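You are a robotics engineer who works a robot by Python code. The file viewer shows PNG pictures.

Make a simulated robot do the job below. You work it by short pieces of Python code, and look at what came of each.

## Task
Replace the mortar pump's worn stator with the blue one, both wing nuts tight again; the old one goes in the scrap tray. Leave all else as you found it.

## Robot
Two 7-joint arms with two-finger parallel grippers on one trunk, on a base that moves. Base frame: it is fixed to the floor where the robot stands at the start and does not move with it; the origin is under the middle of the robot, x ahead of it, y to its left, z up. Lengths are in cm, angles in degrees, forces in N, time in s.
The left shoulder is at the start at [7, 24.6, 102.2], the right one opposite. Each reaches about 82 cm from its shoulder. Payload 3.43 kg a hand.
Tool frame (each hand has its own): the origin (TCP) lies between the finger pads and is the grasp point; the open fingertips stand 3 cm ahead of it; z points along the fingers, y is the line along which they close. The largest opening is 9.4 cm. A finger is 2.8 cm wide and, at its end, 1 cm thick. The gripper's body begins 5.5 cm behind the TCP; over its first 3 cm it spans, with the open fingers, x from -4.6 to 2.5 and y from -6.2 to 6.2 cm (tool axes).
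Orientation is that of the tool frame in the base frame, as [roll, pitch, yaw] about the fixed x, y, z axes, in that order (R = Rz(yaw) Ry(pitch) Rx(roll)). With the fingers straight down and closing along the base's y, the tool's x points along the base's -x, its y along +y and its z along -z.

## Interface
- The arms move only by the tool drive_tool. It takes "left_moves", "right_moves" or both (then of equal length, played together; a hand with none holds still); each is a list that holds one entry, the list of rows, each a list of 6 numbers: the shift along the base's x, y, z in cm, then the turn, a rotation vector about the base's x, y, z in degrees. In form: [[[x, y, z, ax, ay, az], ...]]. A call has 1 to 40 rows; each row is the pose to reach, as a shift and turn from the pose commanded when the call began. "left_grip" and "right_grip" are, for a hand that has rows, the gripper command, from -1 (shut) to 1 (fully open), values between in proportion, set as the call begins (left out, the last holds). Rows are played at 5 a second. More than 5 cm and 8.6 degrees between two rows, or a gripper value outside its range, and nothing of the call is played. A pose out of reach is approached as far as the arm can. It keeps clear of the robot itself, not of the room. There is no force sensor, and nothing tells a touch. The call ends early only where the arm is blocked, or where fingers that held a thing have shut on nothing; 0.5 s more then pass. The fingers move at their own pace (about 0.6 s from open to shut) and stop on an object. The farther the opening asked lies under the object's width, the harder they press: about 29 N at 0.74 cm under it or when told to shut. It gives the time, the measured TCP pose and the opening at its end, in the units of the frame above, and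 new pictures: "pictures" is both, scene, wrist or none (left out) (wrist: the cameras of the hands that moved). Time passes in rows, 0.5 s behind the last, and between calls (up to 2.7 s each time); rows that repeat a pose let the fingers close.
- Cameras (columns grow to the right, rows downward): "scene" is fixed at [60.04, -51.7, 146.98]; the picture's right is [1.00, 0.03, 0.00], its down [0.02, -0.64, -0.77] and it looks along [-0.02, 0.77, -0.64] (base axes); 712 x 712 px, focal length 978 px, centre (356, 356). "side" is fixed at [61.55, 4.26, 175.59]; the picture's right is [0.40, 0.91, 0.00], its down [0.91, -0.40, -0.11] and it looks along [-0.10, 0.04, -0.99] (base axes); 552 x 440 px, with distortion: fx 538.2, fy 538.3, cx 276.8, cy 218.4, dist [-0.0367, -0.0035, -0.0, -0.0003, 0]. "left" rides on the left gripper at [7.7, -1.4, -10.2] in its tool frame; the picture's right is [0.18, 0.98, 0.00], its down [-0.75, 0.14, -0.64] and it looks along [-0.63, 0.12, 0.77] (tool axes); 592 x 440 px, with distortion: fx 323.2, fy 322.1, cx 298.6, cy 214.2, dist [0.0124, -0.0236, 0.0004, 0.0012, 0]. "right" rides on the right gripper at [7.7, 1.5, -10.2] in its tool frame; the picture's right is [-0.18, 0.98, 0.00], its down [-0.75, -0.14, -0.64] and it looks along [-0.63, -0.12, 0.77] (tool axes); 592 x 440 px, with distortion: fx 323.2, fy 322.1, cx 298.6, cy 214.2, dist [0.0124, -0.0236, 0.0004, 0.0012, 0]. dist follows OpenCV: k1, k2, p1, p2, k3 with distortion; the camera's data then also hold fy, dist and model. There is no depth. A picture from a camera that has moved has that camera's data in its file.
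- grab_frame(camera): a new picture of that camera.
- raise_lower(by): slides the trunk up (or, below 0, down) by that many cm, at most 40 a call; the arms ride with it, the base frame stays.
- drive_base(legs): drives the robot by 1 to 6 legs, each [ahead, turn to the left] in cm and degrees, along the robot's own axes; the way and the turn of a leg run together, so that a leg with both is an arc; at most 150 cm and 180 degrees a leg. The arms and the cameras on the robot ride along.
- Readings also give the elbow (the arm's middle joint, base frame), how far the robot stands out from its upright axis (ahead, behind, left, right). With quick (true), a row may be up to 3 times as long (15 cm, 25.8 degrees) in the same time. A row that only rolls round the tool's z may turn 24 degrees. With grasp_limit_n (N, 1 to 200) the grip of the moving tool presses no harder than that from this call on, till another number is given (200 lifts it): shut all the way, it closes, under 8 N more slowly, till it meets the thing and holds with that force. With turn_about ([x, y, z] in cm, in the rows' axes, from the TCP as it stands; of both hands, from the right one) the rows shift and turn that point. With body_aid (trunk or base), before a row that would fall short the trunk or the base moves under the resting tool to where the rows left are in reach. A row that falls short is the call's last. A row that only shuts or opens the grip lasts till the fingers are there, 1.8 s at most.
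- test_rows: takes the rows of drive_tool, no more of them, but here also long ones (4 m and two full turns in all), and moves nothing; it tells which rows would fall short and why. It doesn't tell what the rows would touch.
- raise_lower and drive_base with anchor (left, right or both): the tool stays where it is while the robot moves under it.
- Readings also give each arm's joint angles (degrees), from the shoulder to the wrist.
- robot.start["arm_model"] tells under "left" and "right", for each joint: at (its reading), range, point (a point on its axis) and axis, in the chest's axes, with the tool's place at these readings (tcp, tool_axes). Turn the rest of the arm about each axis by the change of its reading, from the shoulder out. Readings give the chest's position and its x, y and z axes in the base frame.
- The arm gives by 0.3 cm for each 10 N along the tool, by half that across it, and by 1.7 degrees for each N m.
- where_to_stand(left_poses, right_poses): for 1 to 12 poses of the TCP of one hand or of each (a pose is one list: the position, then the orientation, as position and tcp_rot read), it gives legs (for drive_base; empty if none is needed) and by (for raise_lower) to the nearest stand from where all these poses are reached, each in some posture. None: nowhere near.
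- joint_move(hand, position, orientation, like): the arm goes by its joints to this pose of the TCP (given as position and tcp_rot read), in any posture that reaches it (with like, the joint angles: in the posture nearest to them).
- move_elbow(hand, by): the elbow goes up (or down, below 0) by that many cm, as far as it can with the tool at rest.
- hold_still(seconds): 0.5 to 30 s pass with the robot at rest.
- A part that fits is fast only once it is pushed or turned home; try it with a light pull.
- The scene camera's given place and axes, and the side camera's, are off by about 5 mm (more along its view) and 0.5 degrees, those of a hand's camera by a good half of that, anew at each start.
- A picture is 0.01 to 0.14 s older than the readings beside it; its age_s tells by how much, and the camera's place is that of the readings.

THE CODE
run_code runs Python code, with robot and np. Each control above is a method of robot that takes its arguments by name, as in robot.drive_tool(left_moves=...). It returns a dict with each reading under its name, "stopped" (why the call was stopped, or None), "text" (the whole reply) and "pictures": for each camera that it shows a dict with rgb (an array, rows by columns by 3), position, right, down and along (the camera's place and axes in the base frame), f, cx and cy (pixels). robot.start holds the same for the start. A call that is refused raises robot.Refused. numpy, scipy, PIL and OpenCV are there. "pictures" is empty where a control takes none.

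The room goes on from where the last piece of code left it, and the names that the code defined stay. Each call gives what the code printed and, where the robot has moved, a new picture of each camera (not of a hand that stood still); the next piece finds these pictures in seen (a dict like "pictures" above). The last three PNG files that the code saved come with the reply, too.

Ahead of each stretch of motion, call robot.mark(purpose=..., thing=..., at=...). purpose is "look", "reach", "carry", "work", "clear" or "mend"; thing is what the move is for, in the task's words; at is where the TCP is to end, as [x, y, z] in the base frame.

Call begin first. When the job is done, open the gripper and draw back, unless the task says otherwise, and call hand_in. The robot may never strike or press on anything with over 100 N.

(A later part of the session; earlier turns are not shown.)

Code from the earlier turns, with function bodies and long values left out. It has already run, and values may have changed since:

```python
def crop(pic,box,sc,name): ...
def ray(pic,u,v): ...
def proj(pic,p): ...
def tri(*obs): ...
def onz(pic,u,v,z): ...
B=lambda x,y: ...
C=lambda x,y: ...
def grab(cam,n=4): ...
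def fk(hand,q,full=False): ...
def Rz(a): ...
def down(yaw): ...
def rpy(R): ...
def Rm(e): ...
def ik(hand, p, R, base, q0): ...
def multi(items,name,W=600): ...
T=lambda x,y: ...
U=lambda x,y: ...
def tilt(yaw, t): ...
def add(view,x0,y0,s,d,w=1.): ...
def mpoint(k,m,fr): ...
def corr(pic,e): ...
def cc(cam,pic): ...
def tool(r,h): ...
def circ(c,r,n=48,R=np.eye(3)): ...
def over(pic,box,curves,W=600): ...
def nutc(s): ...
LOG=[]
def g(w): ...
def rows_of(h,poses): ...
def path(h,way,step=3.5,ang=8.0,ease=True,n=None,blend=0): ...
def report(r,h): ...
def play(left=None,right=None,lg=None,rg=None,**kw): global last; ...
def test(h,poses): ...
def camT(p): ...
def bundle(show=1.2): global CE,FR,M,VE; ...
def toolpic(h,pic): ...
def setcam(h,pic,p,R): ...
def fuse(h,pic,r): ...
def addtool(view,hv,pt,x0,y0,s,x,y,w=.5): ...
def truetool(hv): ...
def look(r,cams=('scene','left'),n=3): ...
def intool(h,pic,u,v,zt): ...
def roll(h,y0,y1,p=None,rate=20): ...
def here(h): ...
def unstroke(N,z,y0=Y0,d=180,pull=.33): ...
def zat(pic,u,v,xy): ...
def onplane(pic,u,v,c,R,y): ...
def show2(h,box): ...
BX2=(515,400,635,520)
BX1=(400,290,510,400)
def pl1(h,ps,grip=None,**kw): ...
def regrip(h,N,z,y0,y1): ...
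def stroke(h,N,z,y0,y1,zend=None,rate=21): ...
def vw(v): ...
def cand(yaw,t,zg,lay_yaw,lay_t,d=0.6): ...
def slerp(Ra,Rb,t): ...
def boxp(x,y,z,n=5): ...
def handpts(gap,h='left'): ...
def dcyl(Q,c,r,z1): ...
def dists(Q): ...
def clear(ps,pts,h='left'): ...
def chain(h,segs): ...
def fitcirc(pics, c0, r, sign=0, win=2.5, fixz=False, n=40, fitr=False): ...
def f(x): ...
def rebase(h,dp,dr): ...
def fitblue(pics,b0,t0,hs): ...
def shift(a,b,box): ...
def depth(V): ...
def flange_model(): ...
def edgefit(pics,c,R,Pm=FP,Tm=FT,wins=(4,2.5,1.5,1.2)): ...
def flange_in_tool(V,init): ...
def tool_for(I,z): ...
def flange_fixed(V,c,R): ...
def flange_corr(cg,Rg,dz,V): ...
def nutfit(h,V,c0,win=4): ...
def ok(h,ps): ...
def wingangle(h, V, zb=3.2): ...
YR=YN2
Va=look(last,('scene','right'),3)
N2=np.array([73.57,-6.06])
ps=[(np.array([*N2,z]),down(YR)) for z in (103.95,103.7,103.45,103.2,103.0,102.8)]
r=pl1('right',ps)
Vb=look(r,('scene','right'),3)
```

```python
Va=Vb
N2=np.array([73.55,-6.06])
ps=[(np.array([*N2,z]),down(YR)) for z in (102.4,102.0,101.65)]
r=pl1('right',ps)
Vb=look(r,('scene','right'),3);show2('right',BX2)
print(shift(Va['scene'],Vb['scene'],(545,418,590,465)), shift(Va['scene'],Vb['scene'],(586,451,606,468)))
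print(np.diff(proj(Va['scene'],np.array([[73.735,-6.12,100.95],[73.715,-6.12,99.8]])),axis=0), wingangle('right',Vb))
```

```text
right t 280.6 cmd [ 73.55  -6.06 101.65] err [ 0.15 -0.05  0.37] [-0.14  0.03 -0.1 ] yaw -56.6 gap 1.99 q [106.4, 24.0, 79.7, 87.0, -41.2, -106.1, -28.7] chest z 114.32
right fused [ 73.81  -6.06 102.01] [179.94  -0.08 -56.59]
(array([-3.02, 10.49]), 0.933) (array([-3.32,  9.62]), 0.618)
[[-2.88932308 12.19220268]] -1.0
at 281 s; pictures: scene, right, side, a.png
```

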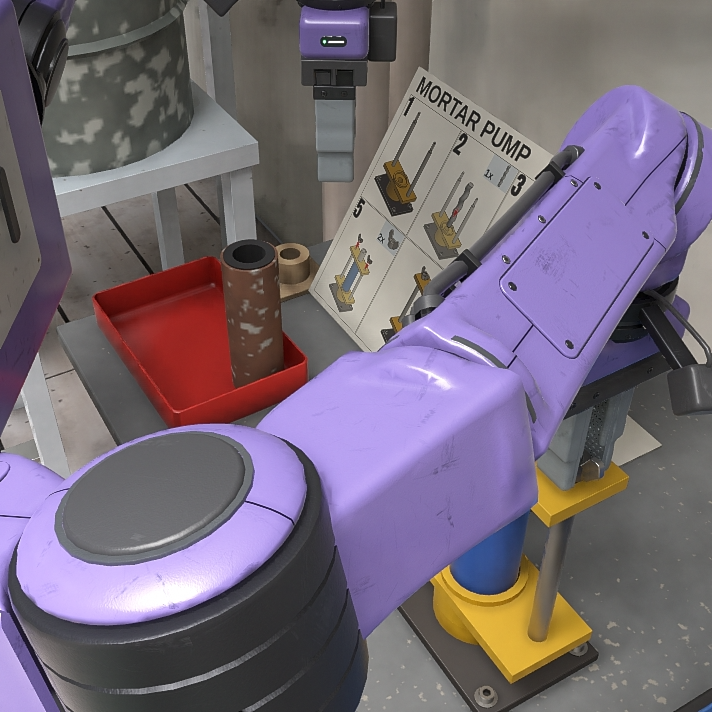

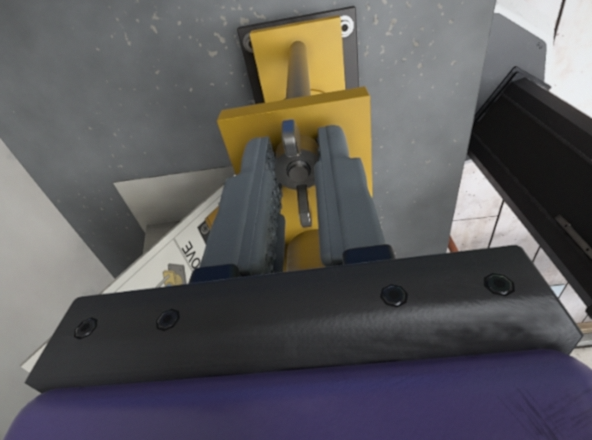

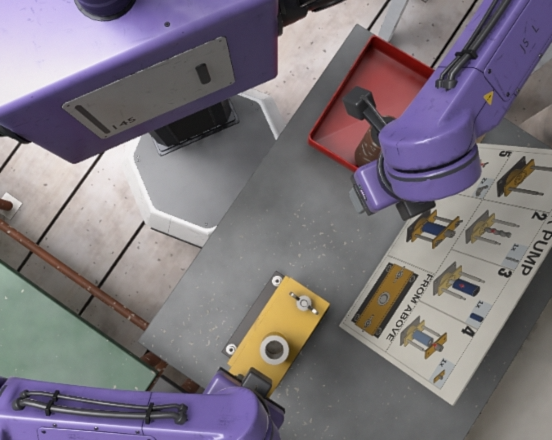

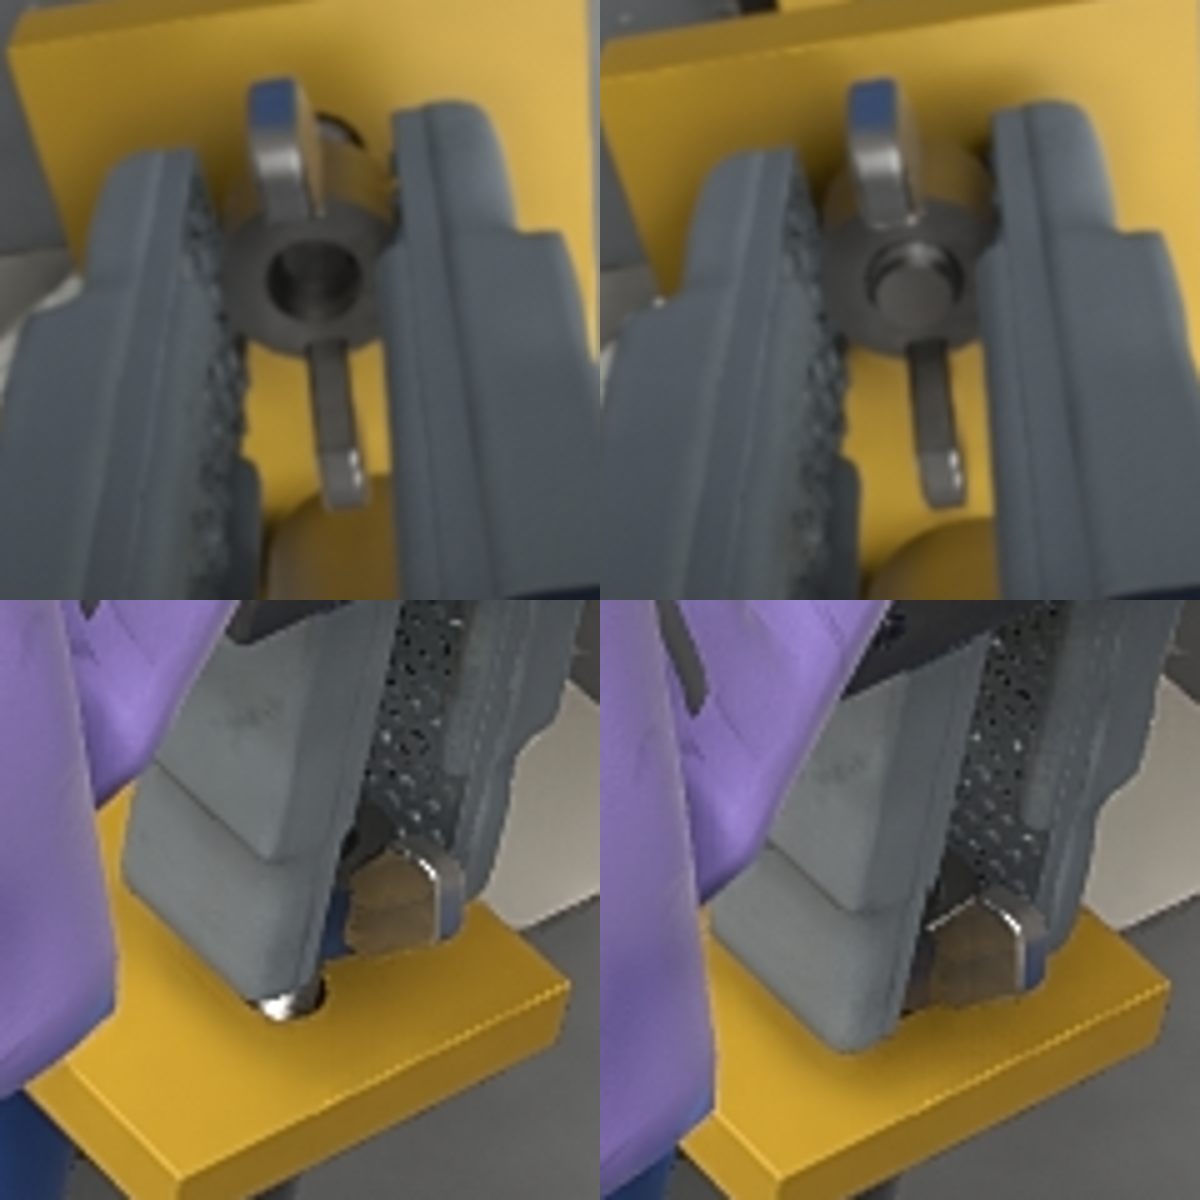

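```python
ps=roll('right',YR,YR-180,[*N2,101.6],rate=18)
print(ok('right',ps))
r=pl1('right',ps)
Va=look(r,('scene','right'),3);print('wing',wingangle('right',Va))
r=pl1('right',[(np.array([*N2,101.9]),down(YR-180)),(np.array([*N2,102.15]),down(YR-180))])
Vb=look(r,('scene','right'),3);show2('right',BX2)
```

```text
True
right t 283.4 cmd [ 73.55  -6.06 101.6 ] err [ 0.31 -0.09  0.44] [-0.11 -0.19  0.  ] yaw 123.5 gap 1.99 q [135.3, 7.9, 40.6, 87.3, -15.2, -75.5, 122.7] chest z 114.31
right fused [ 73.82  -6.13 101.92] [179.95   0.14 123.5 ]
wing -1.0
right t 284.0 cmd [ 73.55  -6.06 102.15] err [ 0.32 -0.09 -0.11] [-0.08 -0.06  0.  ] yaw 123.5 gap 1.99 q [135.6, 7.8, 40.5, 87.4, -15.0, -75.6, 122.8] chest z 114.39
right fused [ 73.83  -6.14 101.92] [-179.95    0.09  123.47]
at 284 s; pictures: scene, right, side, a.png
```

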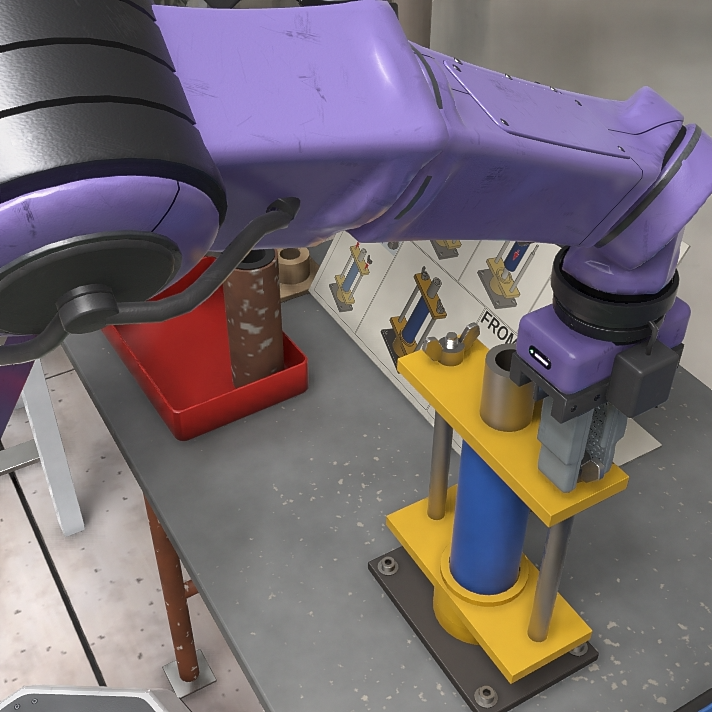

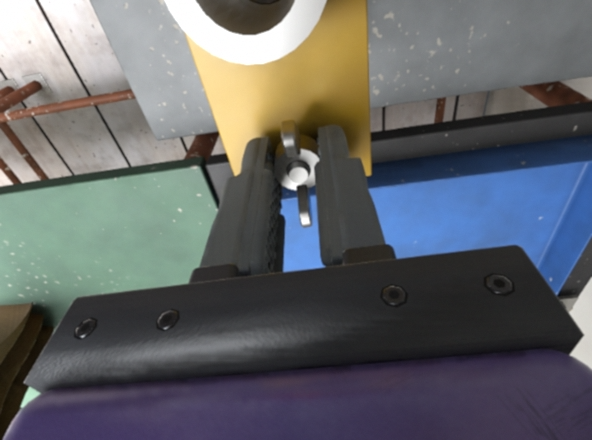

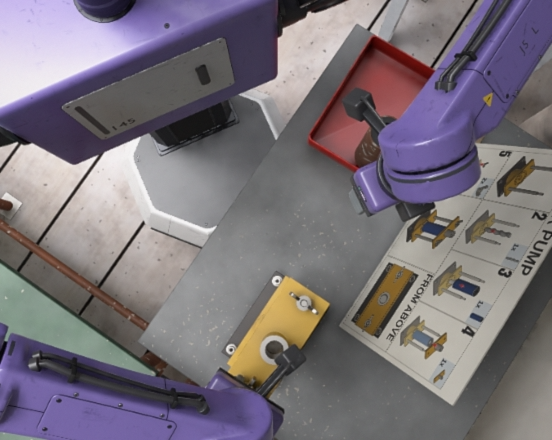

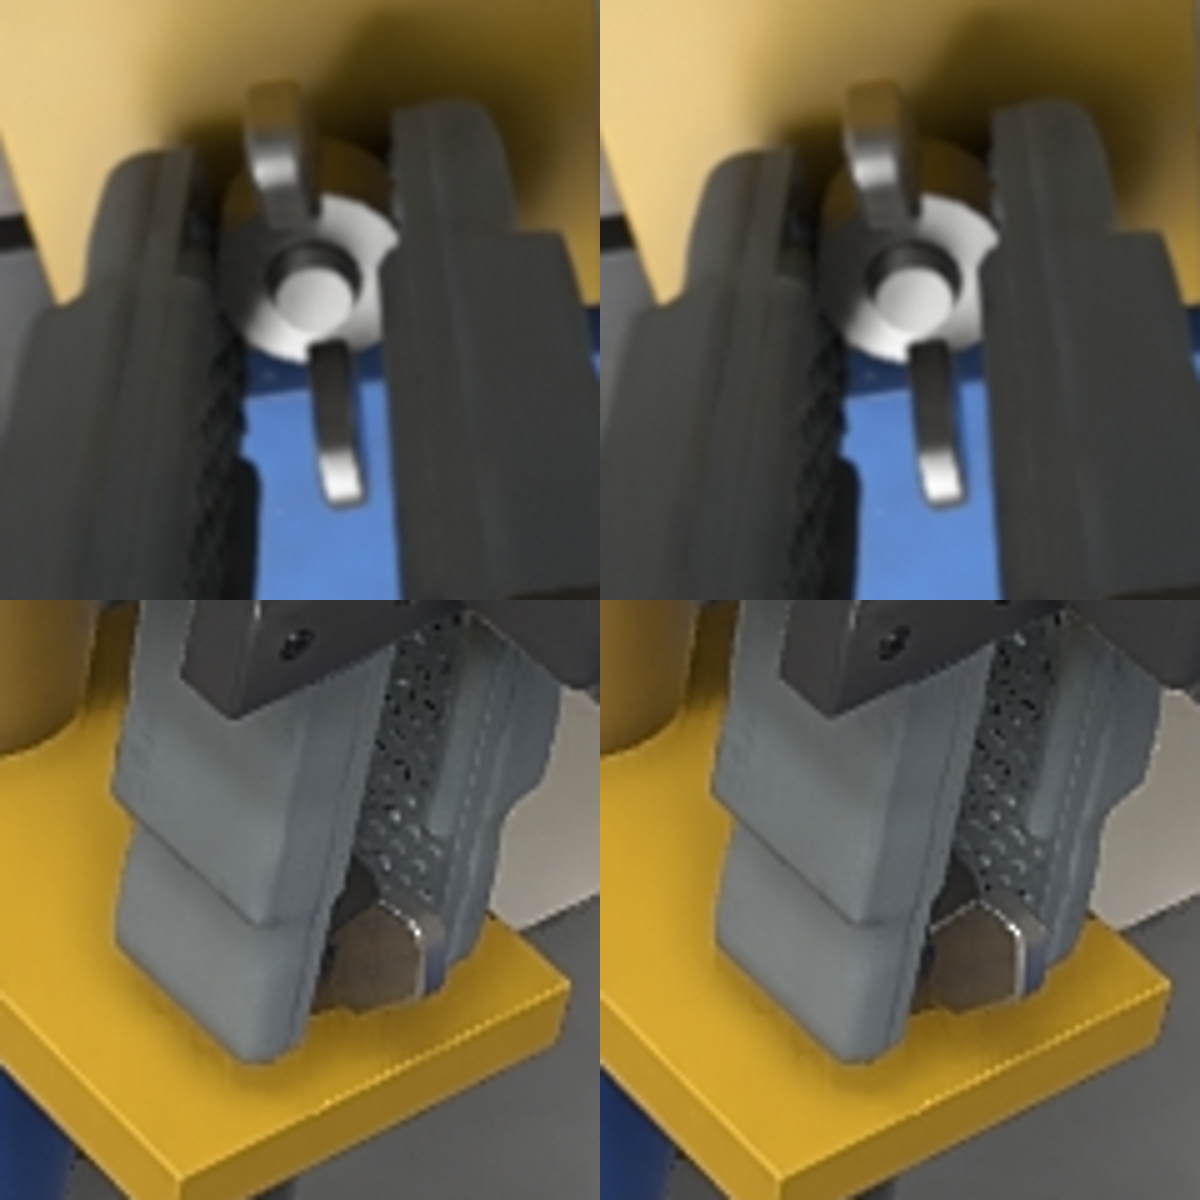

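```python
N2=np.array([73.59,-6.07])
robot.mark(purpose='work',thing='right wing nut',at=[*N2,101.25])
turned=180;cur=YR-180;wa=-1.0
for k in range(3):
    z=101.78-turned/360*.15
    start=cur+180
    if k==0:
        r=pl1('right',[(np.array([*N2,z]),down(cur))]+roll('right',cur,start,[*N2,z],rate=23.5),g(6.1))
    else: r=regrip('right',N2,z,cur,start)
    V=look(r,('right',),2);w0=wingangle('right',V);print('  open wing',w0)
    if abs(w0)>12: break
    r=stroke('right',N2,z,start,start-180);cur=start-180;turned+=180
    V=look(r,('right',),2);wa=wingangle('right',V);print('turned',turned,'wing',wa,'lag',LOG[-1][3][2])
    if abs(wa)>8 or abs(LOG[-1][3][2])>.8: break
Va=Vb;Vb=look(r,('scene','right'),3);show2('right',BX2)
```

```text
right t 286.5 cmd [ 73.59  -6.07 101.7 ] err [ 0.18 -0.2   0.14] [0.31 0.08 0.2 ] yaw -56.3 gap 6.09 q [106.8, 24.4, 79.3, 87.3, -41.1, -105.4, -29.5] chest z 114.21
right fused [ 73.84  -6.28 101.83] [-179.88    0.2   -56.34]
  open wing -0.5
right t 289.7 cmd [ 73.59  -6.07 101.66] err [ 0.05 -0.03 -0.01] [ 0.11  0.19 -0.2 ] yaw 123.3 gap 2.02 q [134.5, 8.6, 41.5, 87.3, -16.0, -76.0, 123.5] chest z 114.44
right fused [ 73.75  -6.06 101.7 ] [-179.88   -0.19  123.22]
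turned 360 wing -0.5 lag -0.19982521322700447
right t 292.4 cmd [ 73.59  -6.07 101.63] err [ 0.39 -0.1   0.23] [0.03 0.14 0.3 ] yaw -56.2 gap 6.15 q [106.1, 24.1, 79.9, 86.7, -41.3, -106.2, -29.3] chest z 114.24
right fused [ 74.06  -6.17 101.84] [179.88   0.07 -56.29]
  open wing 3.0
right t 295.4 cmd [ 73.59  -6.07 101.59] err [0.2  0.08 0.07] [0.08 0.06 0.  ] yaw 123.5 gap 1.97 q [134.7, 8.5, 41.3, 87.3, -15.8, -75.8, 123.1] chest z 114.27
right fused [ 73.79  -5.97 101.62] [-179.98   -0.18  123.46]
turned 540 wing -1.0 lag 1.5964022088943673e-15
right t 298.1 cmd [ 73.59  -6.07 101.56] err [ 0.19 -0.08  0.18] [-0.  0.  0.] yaw -56.5 gap 6.08 q [105.6, 24.3, 80.4, 87.1, -41.9, -106.3, -28.8] chest z 114.39
right fused [ 73.93  -6.13 101.71] [179.99   0.07 -56.47]
  open wing -1.0
right t 301.2 cmd [ 73.59  -6.07 101.52] err [0.14 0.06 0.12] [-0.   0.  -0.4] yaw 123.1 gap 2.0 q [134.4, 8.6, 41.6, 87.3, -16.4, -75.9, 123.9] chest z 114.38
right fused [ 73.69  -6.03 101.61] [-179.95   -0.01  123.13]
turned 720 wing -1.0 lag -0.39999999999999636
right fused [ 73.69  -6.03 101.61] [-179.95   -0.01  123.13]
at 301 s; pictures: scene, right, side, a.png
```

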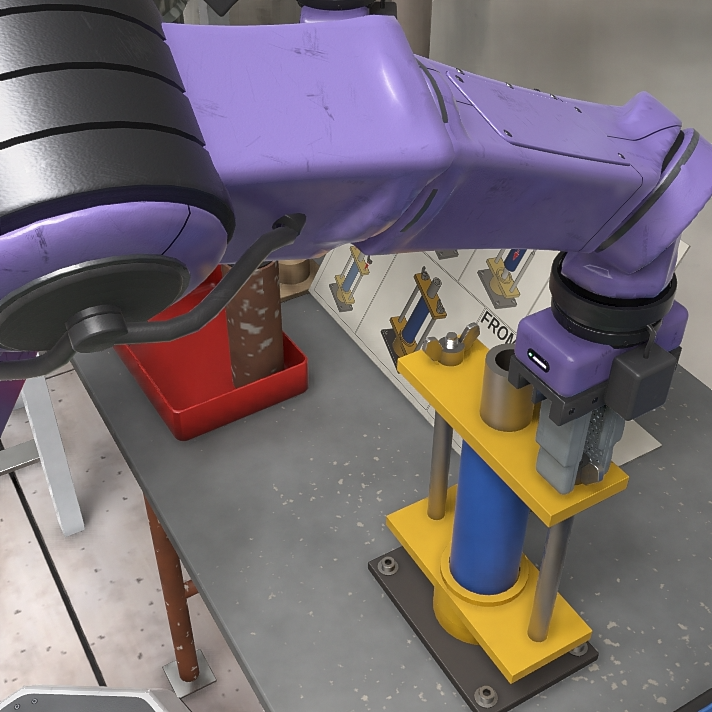

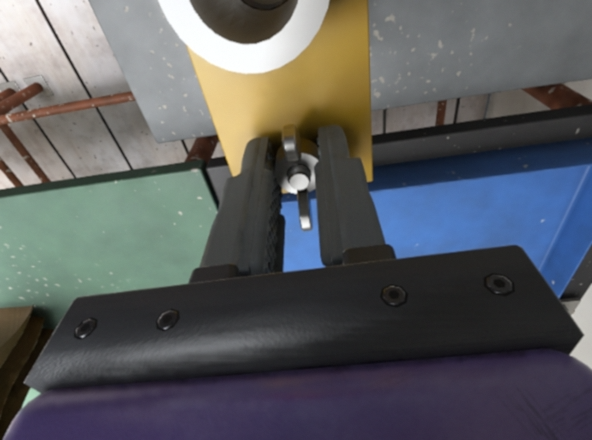

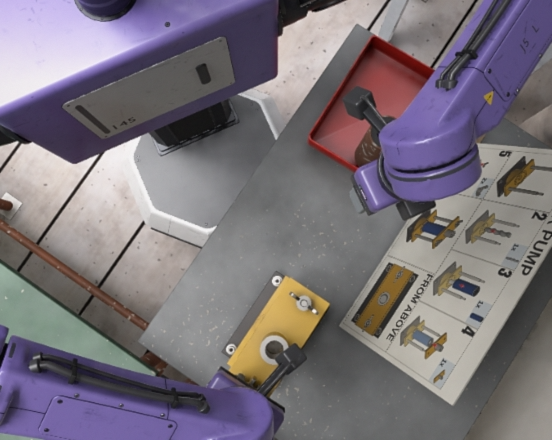

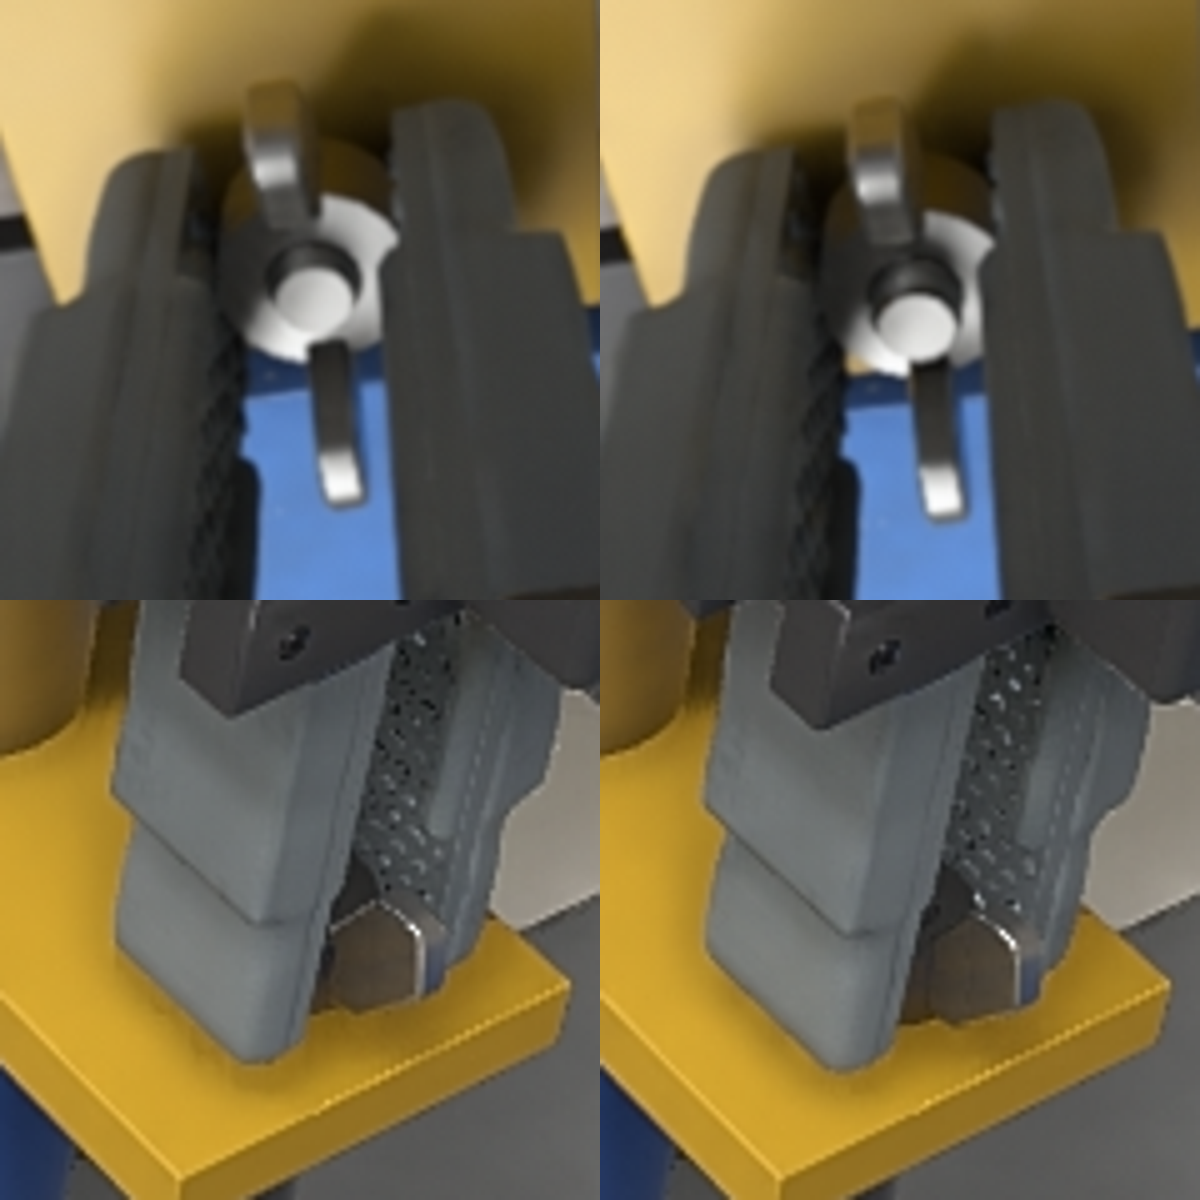

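```python
for k,d in enumerate((180,180,180,150)):
    z=max(101.76-turned/360*.15,101.22)
    start=cur+180
    r=regrip('right',N2,z,cur,start)
    V=look(r,('right',),2);w0=wingangle('right',V);print('  open wing',w0)
    if abs(w0)>12: break
    r=stroke('right',N2,z,start,start-d);cur=start-d;turned+=d
    V=look(r,('right',),2);wa=wingangle('right',V);print('turned',turned,'wing',wa,'lag',LOG[-1][3][2])
    if abs(wa)>8 or abs(LOG[-1][3][2])>.8: break
Va=Vb;Vb=look(r,('scene','right'),3);show2('right',BX2)
```

```text
right t 304.0 cmd [ 73.59  -6.07 101.46] err [ 0.3  -0.14  0.09] [-0.08  0.31  0.3 ] yaw -56.2 gap 6.14 q [105.9, 24.2, 79.9, 87.0, -41.6, -106.0, -29.3] chest z 114.34
right fused [ 73.93  -6.21 101.52] [179.76   0.1  -56.2 ]
  open wing -3.0
right t 307.1 cmd [ 73.59  -6.07 101.42] err [0.09 0.01 0.17] [ 0.17  0.11 -0.3 ] yaw 123.2 gap 1.95 q [133.8, 9.2, 42.2, 87.3, -17.1, -76.2, 124.3] chest z 114.34
right fused [ 73.68  -6.04 101.56] [-179.95   -0.26  123.17]
turned 900 wing -1.0 lag -0.2999996953822503
right t 309.8 cmd [ 73.59  -6.07 101.38] err [ 0.14 -0.02  0.25] [ 0.  -0.   0.3] yaw -56.2 gap 6.12 q [105.7, 24.4, 80.2, 87.4, -42.2, -105.9, -29.0] chest z 114.34
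right fused [ 73.8   -6.12 101.57] [-179.92   -0.04  -56.23]
  open wing -3.0
right t 313.0 cmd [ 73.59  -6.07 101.34] err [ 0.1  -0.01  0.2 ] [ 0.11  0.19 -0.2 ] yaw 123.3 gap 2.0 q [133.9, 9.0, 42.0, 87.2, -16.8, -76.2, 123.9] chest z 114.21
right fused [ 73.69  -6.05 101.48] [-179.88   -0.2   123.31]
turned 1080 wing -1.5 lag -0.19982521322700447
right t 315.8 cmd [ 73.59  -6.07 101.31] err [ 0.34 -0.13  0.28] [0.   0.36 0.1 ] yaw -56.4 gap 6.13 q [105.3, 24.3, 80.6, 87.0, -41.8, -106.5, -28.8] chest z 114.2
right fused [ 73.91  -6.19 101.55] [179.78   0.23 -56.44]
  open wing -2.5
right t 318.9 cmd [ 73.59  -6.07 101.27] err [0.34 0.03 0.15] [0.08 0.06 0.  ] yaw 123.5 gap 1.97 q [133.5, 9.5, 42.6, 87.5, -17.9, -76.3, 124.7] chest z 114.32
right fused [ 73.83  -6.06 101.4 ] [-179.99   -0.11  123.42]
turned 1260 wing -1.5 lag 1.5964022088943673e-15
right t 321.7 cmd [ 73.59  -6.07 101.24] err [ 0.37 -0.05  0.31] [-0.17  0.25 -0.2 ] yaw -56.7 gap 6.05 q [105.7, 24.1, 79.8, 87.1, -41.8, -105.9, -28.7] chest z 114.37
right fused [ 73.95  -6.15 101.49] [179.69  -0.05 -56.74]
  open wing -1.5
right t 324.5 cmd [ 73.59  -6.07 101.2 ] err [ 0.36 -0.09  0.27] [-0.    0.22  0.9 ] yaw 154.4 gap 1.86 q [128.6, 13.8, 49.6, 87.2, -24.5, -81.5, 100.0] chest z 114.29
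right fused [ 73.89  -6.14 101.36] [-179.86   -0.16  154.35]
turned 1410 wing 23.0 lag 0.9001733906011318
right fused [ 73.89  -6.14 101.36] [-179.86   -0.16  154.35]
at 325 s; pictures: scene, right, side, a.png
```

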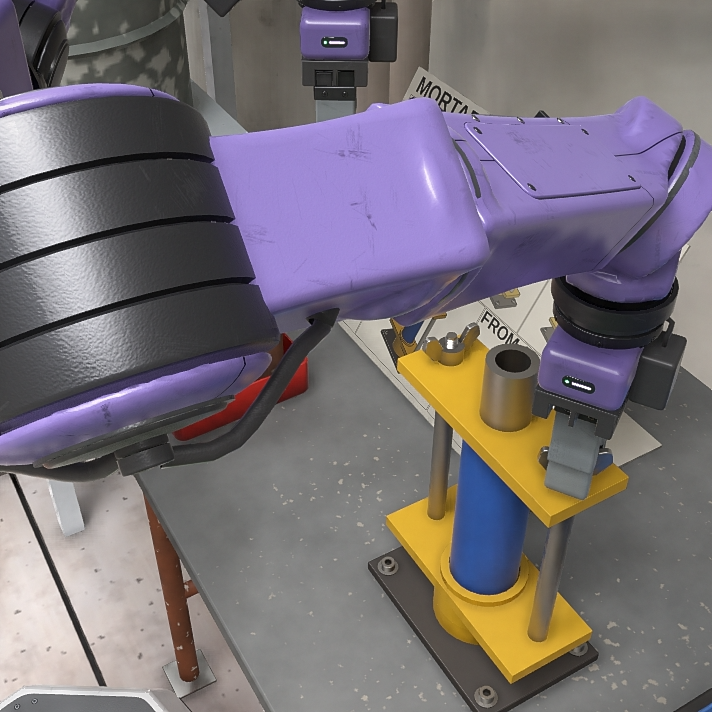

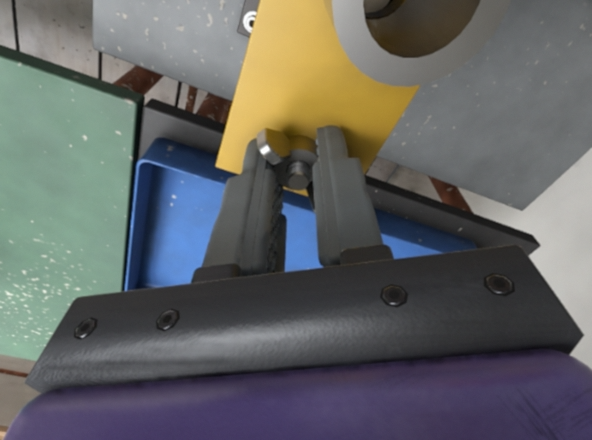

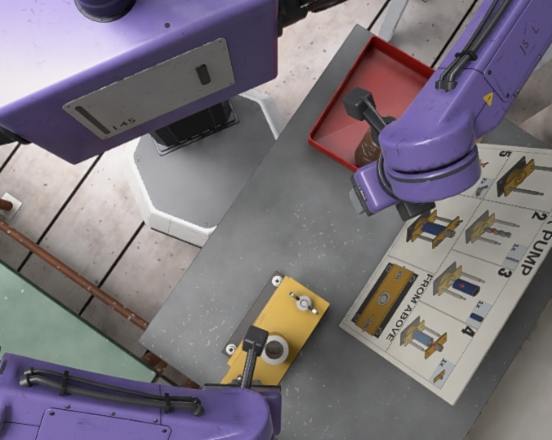

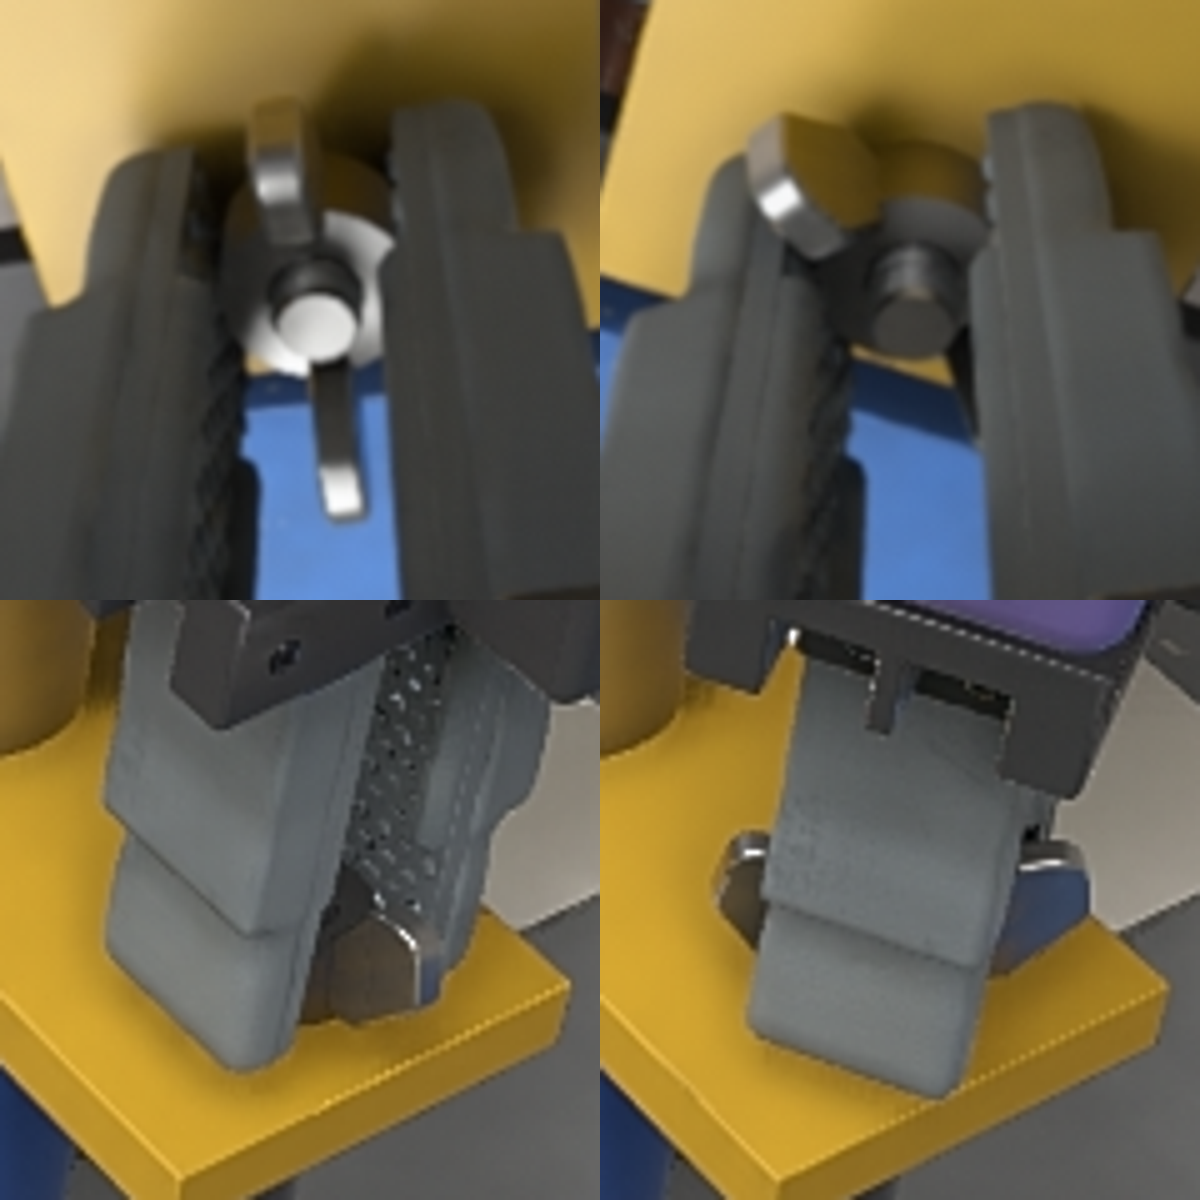

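```python
for d in (10,7,6):
    r=pl1('right',roll('right',cur,cur-d,[*N2,101.2]));cur-=d;turned+=d
    V=look(r,('right',),2);wa=wingangle('right',V);lag=rpy(V['right']['tool'][1])[2]-cur
    print('turned',turned,'wing',wa,'lag',LOG[-1][3][2],lag)
    if lag>1.55 or wa>31: break
Va=Vb;Vb=look(r,('scene','right'),3);show2('right',BX2)
```

```text
right t 325.3 cmd [ 73.59  -6.07 101.2 ] err [ 0.34 -0.09  0.25] [-0.22  0.04  1.  ] yaw 144.5 gap 1.88 q [130.5, 12.2, 46.9, 87.3, -22.3, -79.5, 107.6] chest z 114.29
right fused [ 73.82  -6.13 101.36] [-179.8     0.04  144.45]
turned 1420 wing 25.0 lag 0.9998241978233645 0.9479863162633819
right t 326.1 cmd [ 73.59  -6.07 101.2 ] err [ 0.34 -0.09  0.25] [-0.28 -0.01  1.2 ] yaw 137.7 gap 1.88 q [131.6, 10.9, 45.1, 87.0, -20.4, -78.4, 112.8] chest z 114.38
right fused [ 73.9   -6.12 101.4 ] [-179.8     0.14  137.65]
turned 1427 wing 25.5 lag 1.199648497178582 1.1452371235106966
right t 326.8 cmd [ 73.59  -6.07 101.2 ] err [ 0.34 -0.09  0.25] [-0.26  0.3   1.2 ] yaw 131.7 gap 1.89 q [131.9, 10.6, 44.7, 87.1, -20.0, -78.2, 118.5] chest z 114.41
right fused [ 73.87  -6.14 101.46] [-179.62    0.09  131.68]
turned 1433 wing 25.0 lag 1.1999951260460564 1.1781815220186047
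right fused [ 73.87  -6.14 101.46] [-179.62    0.09  131.68]
at 327 s; pictures: scene, right, side, a.png
```

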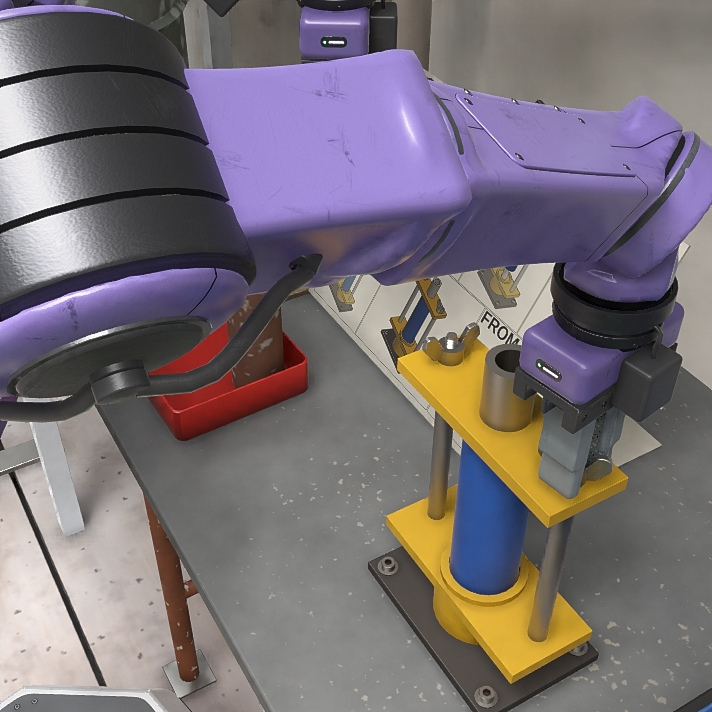

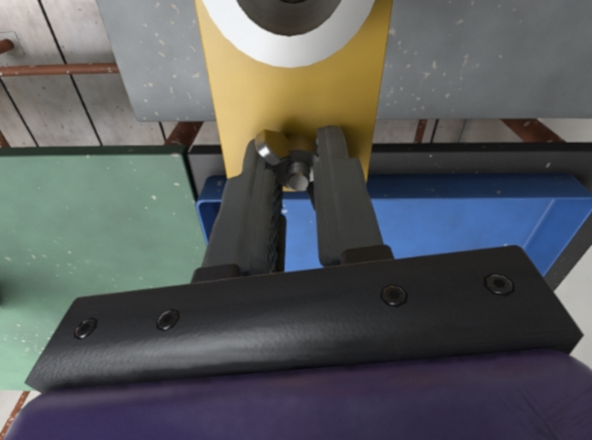

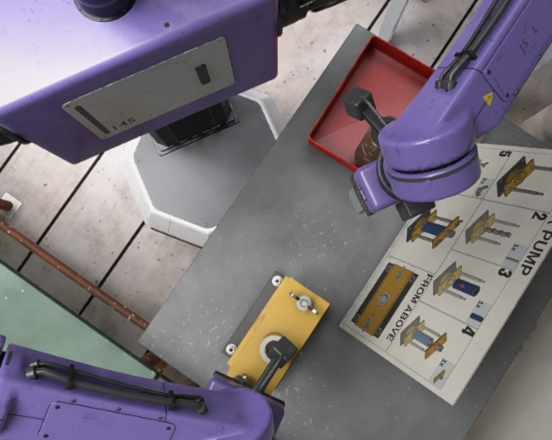

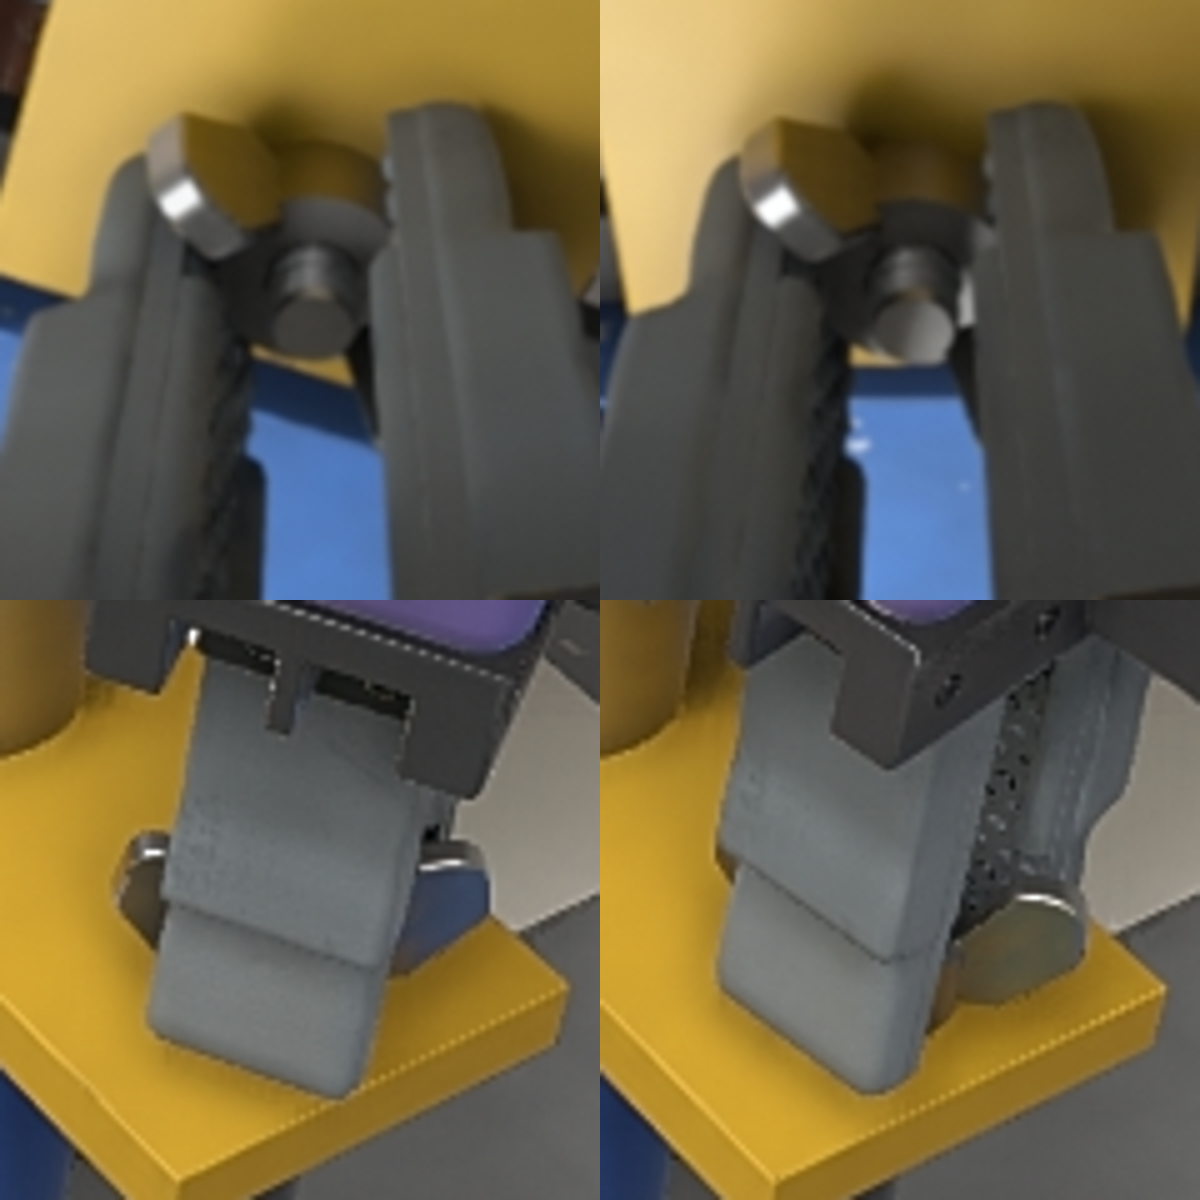

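```python
L=[(i,l) for i,l in enumerate(LOG)]
print(len(L))
for i,l in L:
    if abs(l[1][2]-101.5)<1.2: print(i,l[0],l[1].round(2),l[2].round(2),l[3].round(2))
print(robot.start['arm_model']['right'].keys() if isinstance(robot.start['arm_model']['right'],dict) else '')
print(robot.start['arm_model']['right'])
for e in (110,95,80,65): print(e,ok('right',roll('right',cur,e,[*N2,101.2],rate=10)))
```

```text
146
1 left [ 66.13   6.2  101.15] [ 0.17 -0.17  0.19] [-0.03 -0.14 -0.2 ]
2 left [ 66.03   6.24 101.2 ] [ 0.24 -0.11  0.08] [-0.17 -0.11 -0.2 ]
3 left [ 66.03   6.24 101.2 ] [ 0.25 -0.09  0.1 ] [-0.14 -0.17 -0.  ]
4 left [ 65.95   6.2  101.22] [ 0.2  -0.09  0.15] [ 0.05 -0.08  0.1 ]
5 left [ 65.95   6.2  101.55] [ 0.2  -0.09 -0.18] [ 0.05 -0.08  0.1 ]
6 left [ 65.95   6.2  101.2 ] [0.13 0.08 0.08] [-0.19  0.12 -0.  ]
7 left [ 65.95   6.2  101.6 ] [ 0.33 -0.11 -0.2 ] [-0.05  0.08  0.2 ]
8 left [ 65.95   6.2  101.29] [0.21 0.01 0.15] [-0.14  0.03 -0.3 ]
9 left [ 65.95   6.2  101.69] [ 0.26 -0.07 -0.26] [-0.36  0.01  0.1 ]
10 left [ 65.95   6.2  101.36] [ 0.28 -0.04  0.03] [-0.05  0.08 -0.1 ]
11 left [ 65.95   6.2  101.76] [ 0.25 -0.14 -0.28] [-0.08 -0.05  0.5 ]
12 left [ 65.9    6.17 101.46] [ 0.11  0.03 -0.08] [-0.22 -0.02 -0.1 ]
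13 left [ 65.9    6.17 101.86] [ 0.34 -0.25 -0.29] [-0.2  -0.25  0.2 ]
14 left [ 65.9    6.17 101.54] [0.31 0.08 0.11] [-0.12 -0.19 -0.3 ]
15 left [ 65.9    6.17 101.94] [ 0.44 -0.15 -0.36] [-0.22 -0.02  0.6 ]
16 left [ 65.9    6.17 101.62] [ 0.27 -0.01  0.15] [-0.28  0.06 -0.  ]
17 left [ 65.9    6.17 102.02] [ 0.3  -0.04 -0.3 ] [-0.31 -0.08  0.2 ]
18 left [ 65.9    6.17 101.68] [ 0.08 -0.07  0.08] [-0.12 -0.19 -0.3 ]
19 left [ 65.9    6.17 102.08] [ 0.32 -0.12 -0.17] [-0.28 -0.3   0.2 ]
20 left [ 65.9    6.17 101.76] [ 0.16 -0.05  0.06] [-0.05  0.08  0.1 ]
21 left [ 65.9    6.17 102.16] [ 0.17 -0.05 -0.04] [-0.17 -0.11  0.1 ]
25 right [ 73.8   -6.15 101.33] [ 0.11 -0.08  0.06] [-0.06 -0.28 -0.2 ]
26 right [ 73.8   -6.15 101.37] [ 0.07  0.07 -0.15] [0.2  0.25 0.2 ]
27 right [ 73.72  -6.15 101.36] [ 0.3  -0.03 -0.07] [-0.19  0.12 -0.4 ]
28 right [ 73.72  -6.15 101.4 ] [-0.08  0.   -0.06] [0.2  0.25 0.4 ]
29 right [ 73.72  -6.15 101.43] [ 0.19  0.03 -0.06] [ 0.06  0.28 -0.3 ]
30 right [ 73.72  -6.15 101.47] [0.14 0.   0.  ] [ 0.22  0.02 -0.1 ]
31 right [ 73.72  -6.15 101.49] [ 0.15 -0.04 -0.12] [-0.11  0.17 -0.2 ]
32 right [ 73.72  -6.15 101.54] [ 0.02  0.12 -0.14] [0.23 0.38 0.3 ]
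33 right [ 73.72  -6.15 101.56] [ 0.19  0.03 -0.07] [-0.14  0.03 -0.2 ]
34 right [ 73.72  -6.15 101.6 ] [-0.06  0.15 -0.  ] [ 0.19 -0.11  0.5 ]
35 right [ 73.62  -6.17 101.6 ] [ 0.17 -0.04 -0.03] [-0.14  0.03 -0.1 ]
36 right [ 73.62  -6.17 101.64] [0.15 0.13 0.06] [ 0.41 -0.09  0.3 ]
37 right [ 73.62  -6.17 101.6 ] [0.13 0.09 0.03] [-0.11  0.17 -0.4 ]
38 right [ 73.62  -6.17 101.64] [0.09 0.15 0.13] [0.17 0.11 0.2 ]
39 right [ 73.62  -6.17 101.6 ] [ 0.17  0.04 -0.11] [-0.05  0.08 -0.1 ]
40 right [ 73.62  -6.17 102.1 ] [ 0.19  0.12 -0.55] [0.17 0.11 0.4 ]
41 right [ 73.62  -6.17 101.6 ] [ 0.26 -0.09 -0.09] [-0.14  0.03 -0.2 ]
42 right [ 73.62  -6.17 102.1 ] [ 0.14  0.04 -0.15] [0.2  0.25 0.2 ]
47 right [ 69.74   0.04 101.7 ] [ 0.13 -0.11 -0.1 ] [ 0.24 -0.2   0.3 ]
48 right [ 69.74   0.04 101.7 ] [ 0.11 -0.15 -0.11] [ 0.19 -0.12 -0.1 ]
80 right [ 69.74   0.05 102.59] [ 0.25 -0.12  0.12] [ 0.03 -0.36 -0.1 ]
81 right [ 69.76   0.12 101.94] [ 0.23 -0.14  0.74] [ 0.07 -0.23 -0.1 ]
87 left [ 66.12   6.06 101.65] [-0.03  0.07  0.31] [-0.16  0.25 -0.1 ]
88 left [ 66.08   6.05 101.6 ] [0.12 0.08 0.34] [-0.2  -0.25  0.6 ]
89 left [ 66.08   6.05 102.1 ] [ 0.12  0.08 -0.16] [-0.2  -0.25  0.6 ]
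90 left [ 66.08   6.05 101.71] [0.11 0.13 0.18] [0.06 0.28 0.3 ]
91 left [ 66.08   6.05 101.67] [0.06 0.08 0.  ] [ 0.12 -0.29  0.4 ]
92 left [ 66.08   6.05 101.63] [0.09 0.14 0.03] [-0.12  0.29  0.4 ]
93 left [ 66.08   6.05 101.59] [0.09 0.12 0.08] [-0.02 -0.28  0.2 ]
94 left [ 66.08   6.05 101.56] [0.09 0.   0.15] [0.01 0.14 0.3 ]
95 left [ 66.08   6.05 101.52] [0.08 0.02 0.06] [-0.04 -0.42  0.3 ]
96 left [ 66.08   6.05 101.48] [0.05 0.05 0.08] [-0.14  0.01  0.3 ]
97 left [ 66.08   6.05 101.44] [0.15 0.11 0.03] [ 0.12 -0.29  0.3 ]
98 left [ 66.08   6.05 101.41] [-0.01  0.05  0.2 ] [-0.05  0.22  0.4 ]
99 left [ 66.08   6.05 101.37] [0.11 0.06 0.07] [-0.02 -0.28  0.8 ]
100 left [ 66.08   6.05 101.33] [0.08 0.13 0.07] [-0.06  0.08  0.5 ]
101 left [ 66.08   6.05 101.29] [ 0.22 -0.05  0.15] [-0.24 -0.33  0.1 ]
102 left [ 66.08   6.05 101.26] [ 0.15 -0.01  0.11] [0.1  0.35 0.6 ]
103 left [ 66.08   6.05 101.22] [0.13 0.07 0.17] [ 0.35 -0.24  0.4 ]
104 left [ 66.08   6.05 101.2 ] [0.12 0.07 0.18] [ 0.28 -0.42  0.5 ]
105 left [ 66.08   6.05 101.2 ] [0.12 0.06 0.16] [ 0.04 -0.36  0.4 ]
106 left [ 66.08   6.05 101.2 ] [0.09 0.11 0.19] [-0.33  0.24  0.4 ]
107 left [ 66.08   6.05 101.2 ] [0.1  0.08 0.16] [0.29 0.08 0.4 ]
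108 left [ 66.08   6.05 101.2 ] [0.09 0.1  0.16] [-0.1 -0.1  0.3]
109 left [ 66.08   6.05 101.2 ] [0.11 0.1  0.15] [-0.  -0.   0.5]
110 left [ 66.08   6.05 101.2 ] [0.11 0.09 0.14] [ 0.09 -0.04  0.5 ]
111 left [ 66.08   6.05 101.2 ] [0.08 0.1  0.11] [ 0.09 -0.2   0.3 ]
112 left [ 66.08   6.05 101.2 ] [0.06 0.08 0.11] [ 0.14 -0.    0.3 ]
113 left [ 66.08   6.05 101.2 ] [0.04 0.08 0.11] [ 0.12 -0.16  0.5 ]
114 left [ 66.08   6.05 101.2 ] [0.04 0.1  0.1 ] [-0.01 -0.36  1.  ]
115 left [ 66.08   6.05 101.2 ] [0.04 0.1  0.1 ] [ 0.18 -0.13  0.7 ]
116 left [ 66.08   6.05 101.2 ] [0.04 0.11 0.1 ] [ 0.07 -0.19  1.1 ]
117 left [ 66.08   6.05 101.2 ] [0.05 0.11 0.1 ] [-0.03 -0.31  1.3 ]
118 left [ 66.08   6.05 101.2 ] [0.06 0.12 0.1 ] [ 0.13 -0.29  1.7 ]
119 left [ 66.08   6.05 101.2 ] [0.07 0.12 0.1 ] [ 0.1 -0.3  2.1]
120 left [ 66.08   6.05 101.2 ] [0.06 0.13 0.1 ] [-0.1  -0.01 -0.1 ]
126 right [ 73.55  -6.06 101.65] [ 0.15 -0.05  0.37] [-0.14  0.03 -0.1 ]
127 right [ 73.55  -6.06 101.6 ] [ 0.31 -0.09  0.44] [-0.11 -0.19  0.  ]
128 right [ 73.55  -6.06 102.15] [ 0.32 -0.09 -0.11] [-0.08 -0.06  0.  ]
129 right [ 73.59  -6.07 101.7 ] [ 0.18 -0.2   0.14] [0.31 0.08 0.2 ]
130 right [ 73.59  -6.07 101.66] [ 0.05 -0.03 -0.01] [ 0.11  0.19 -0.2 ]
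131 right [ 73.59  -6.07 101.63] [ 0.39 -0.1   0.23] [0.03 0.14 0.3 ]
132 right [ 73.59  -6.07 101.59] [0.2  0.08 0.07] [0.08 0.06 0.  ]
133 right [ 73.59  -6.07 101.56] [ 0.19 -0.08  0.18] [-0.  0.  0.]
134 right [ 73.59  -6.07 101.52] [0.14 0.06 0.12] [-0.   0.  -0.4]
135 right [ 73.59  -6.07 101.46] [ 0.3  -0.14  0.09] [-0.08  0.31  0.3 ]
136 right [ 73.59  -6.07 101.42] [0.09 0.01 0.17] [ 0.17  0.11 -0.3 ]
137 right [ 73.59  -6.07 101.38] [ 0.14 -0.02  0.25] [ 0.  -0.   0.3]
138 right [ 73.59  -6.07 101.34] [ 0.1  -0.01  0.2 ] [ 0.11  0.19 -0.2 ]
139 right [ 73.59  -6.07 101.31] [ 0.34 -0.13  0.28] [0.   0.36 0.1 ]
140 right [ 73.59  -6.07 101.27] [0.34 0.03 0.15] [0.08 0.06 0.  ]
141 right [ 73.59  -6.07 101.24] [ 0.37 -0.05  0.31] [-0.17  0.25 -0.2 ]
142 right [ 73.59  -6.07 101.2 ] [ 0.36 -0.09  0.27] [-0.    0.22  0.9 ]
143 right [ 73.59  -6.07 101.2 ] [ 0.34 -0.09  0.25] [-0.22  0.04  1.  ]
144 right [ 73.59  -6.07 101.2 ] [ 0.34 -0.09  0.25] [-0.28 -0.01  1.2 ]
145 right [ 73.59  -6.07 101.2 ] [ 0.34 -0.09  0.25] [-0.26  0.3   1.2 ]
dict_keys(['at', 'range', 'point', 'axis', 'slides', 'tcp', 'tool_axes'])
{'at': [169.6, 34.16, 48.97, 118.68, 0.26, -99.25, 85.89], 'range': [[-66.0, 170.0], [-23.0, 147.0], [-147.0, 147.0], [2.0, 144.0], [-164.0, 164.0], [-164.0, 164.0], [-172.0, 172.0]], 'point': [[6.99, -17.71, 0.01], [6.99, -24.63, 0.01], [8.29, -29.5, 7.08], [13.45, -39.03, 24.46], [20.88, -30.86, 25.62], [33.66, -12.27, 22.68], [33.66, -12.27, 17.18]], 'axis': [[0.0, -1.0, 0.0], [0.9836, 0.0, -0.1804], [0.1493, -0.5615, 0.8139], [-0.6755, 0.5432, 0.4986], [0.5618, 0.8171, -0.129], [0.8641, -0.0609, -0.4996], [0.0006, 0.0002, -1.0]], 'slides': [False, False, False, False, False, False, False], 'tcp': [33.67, -12.27, 3.68], 'tool_axes': [[-1.0, -0.0011, -0.0006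], [-0.0011, 1.0, 0.0002], [0.0006, 0.0002, -1.0]]}
110 True
95 True
80 True
65 True
at 327 s; pictures: scene, side
```

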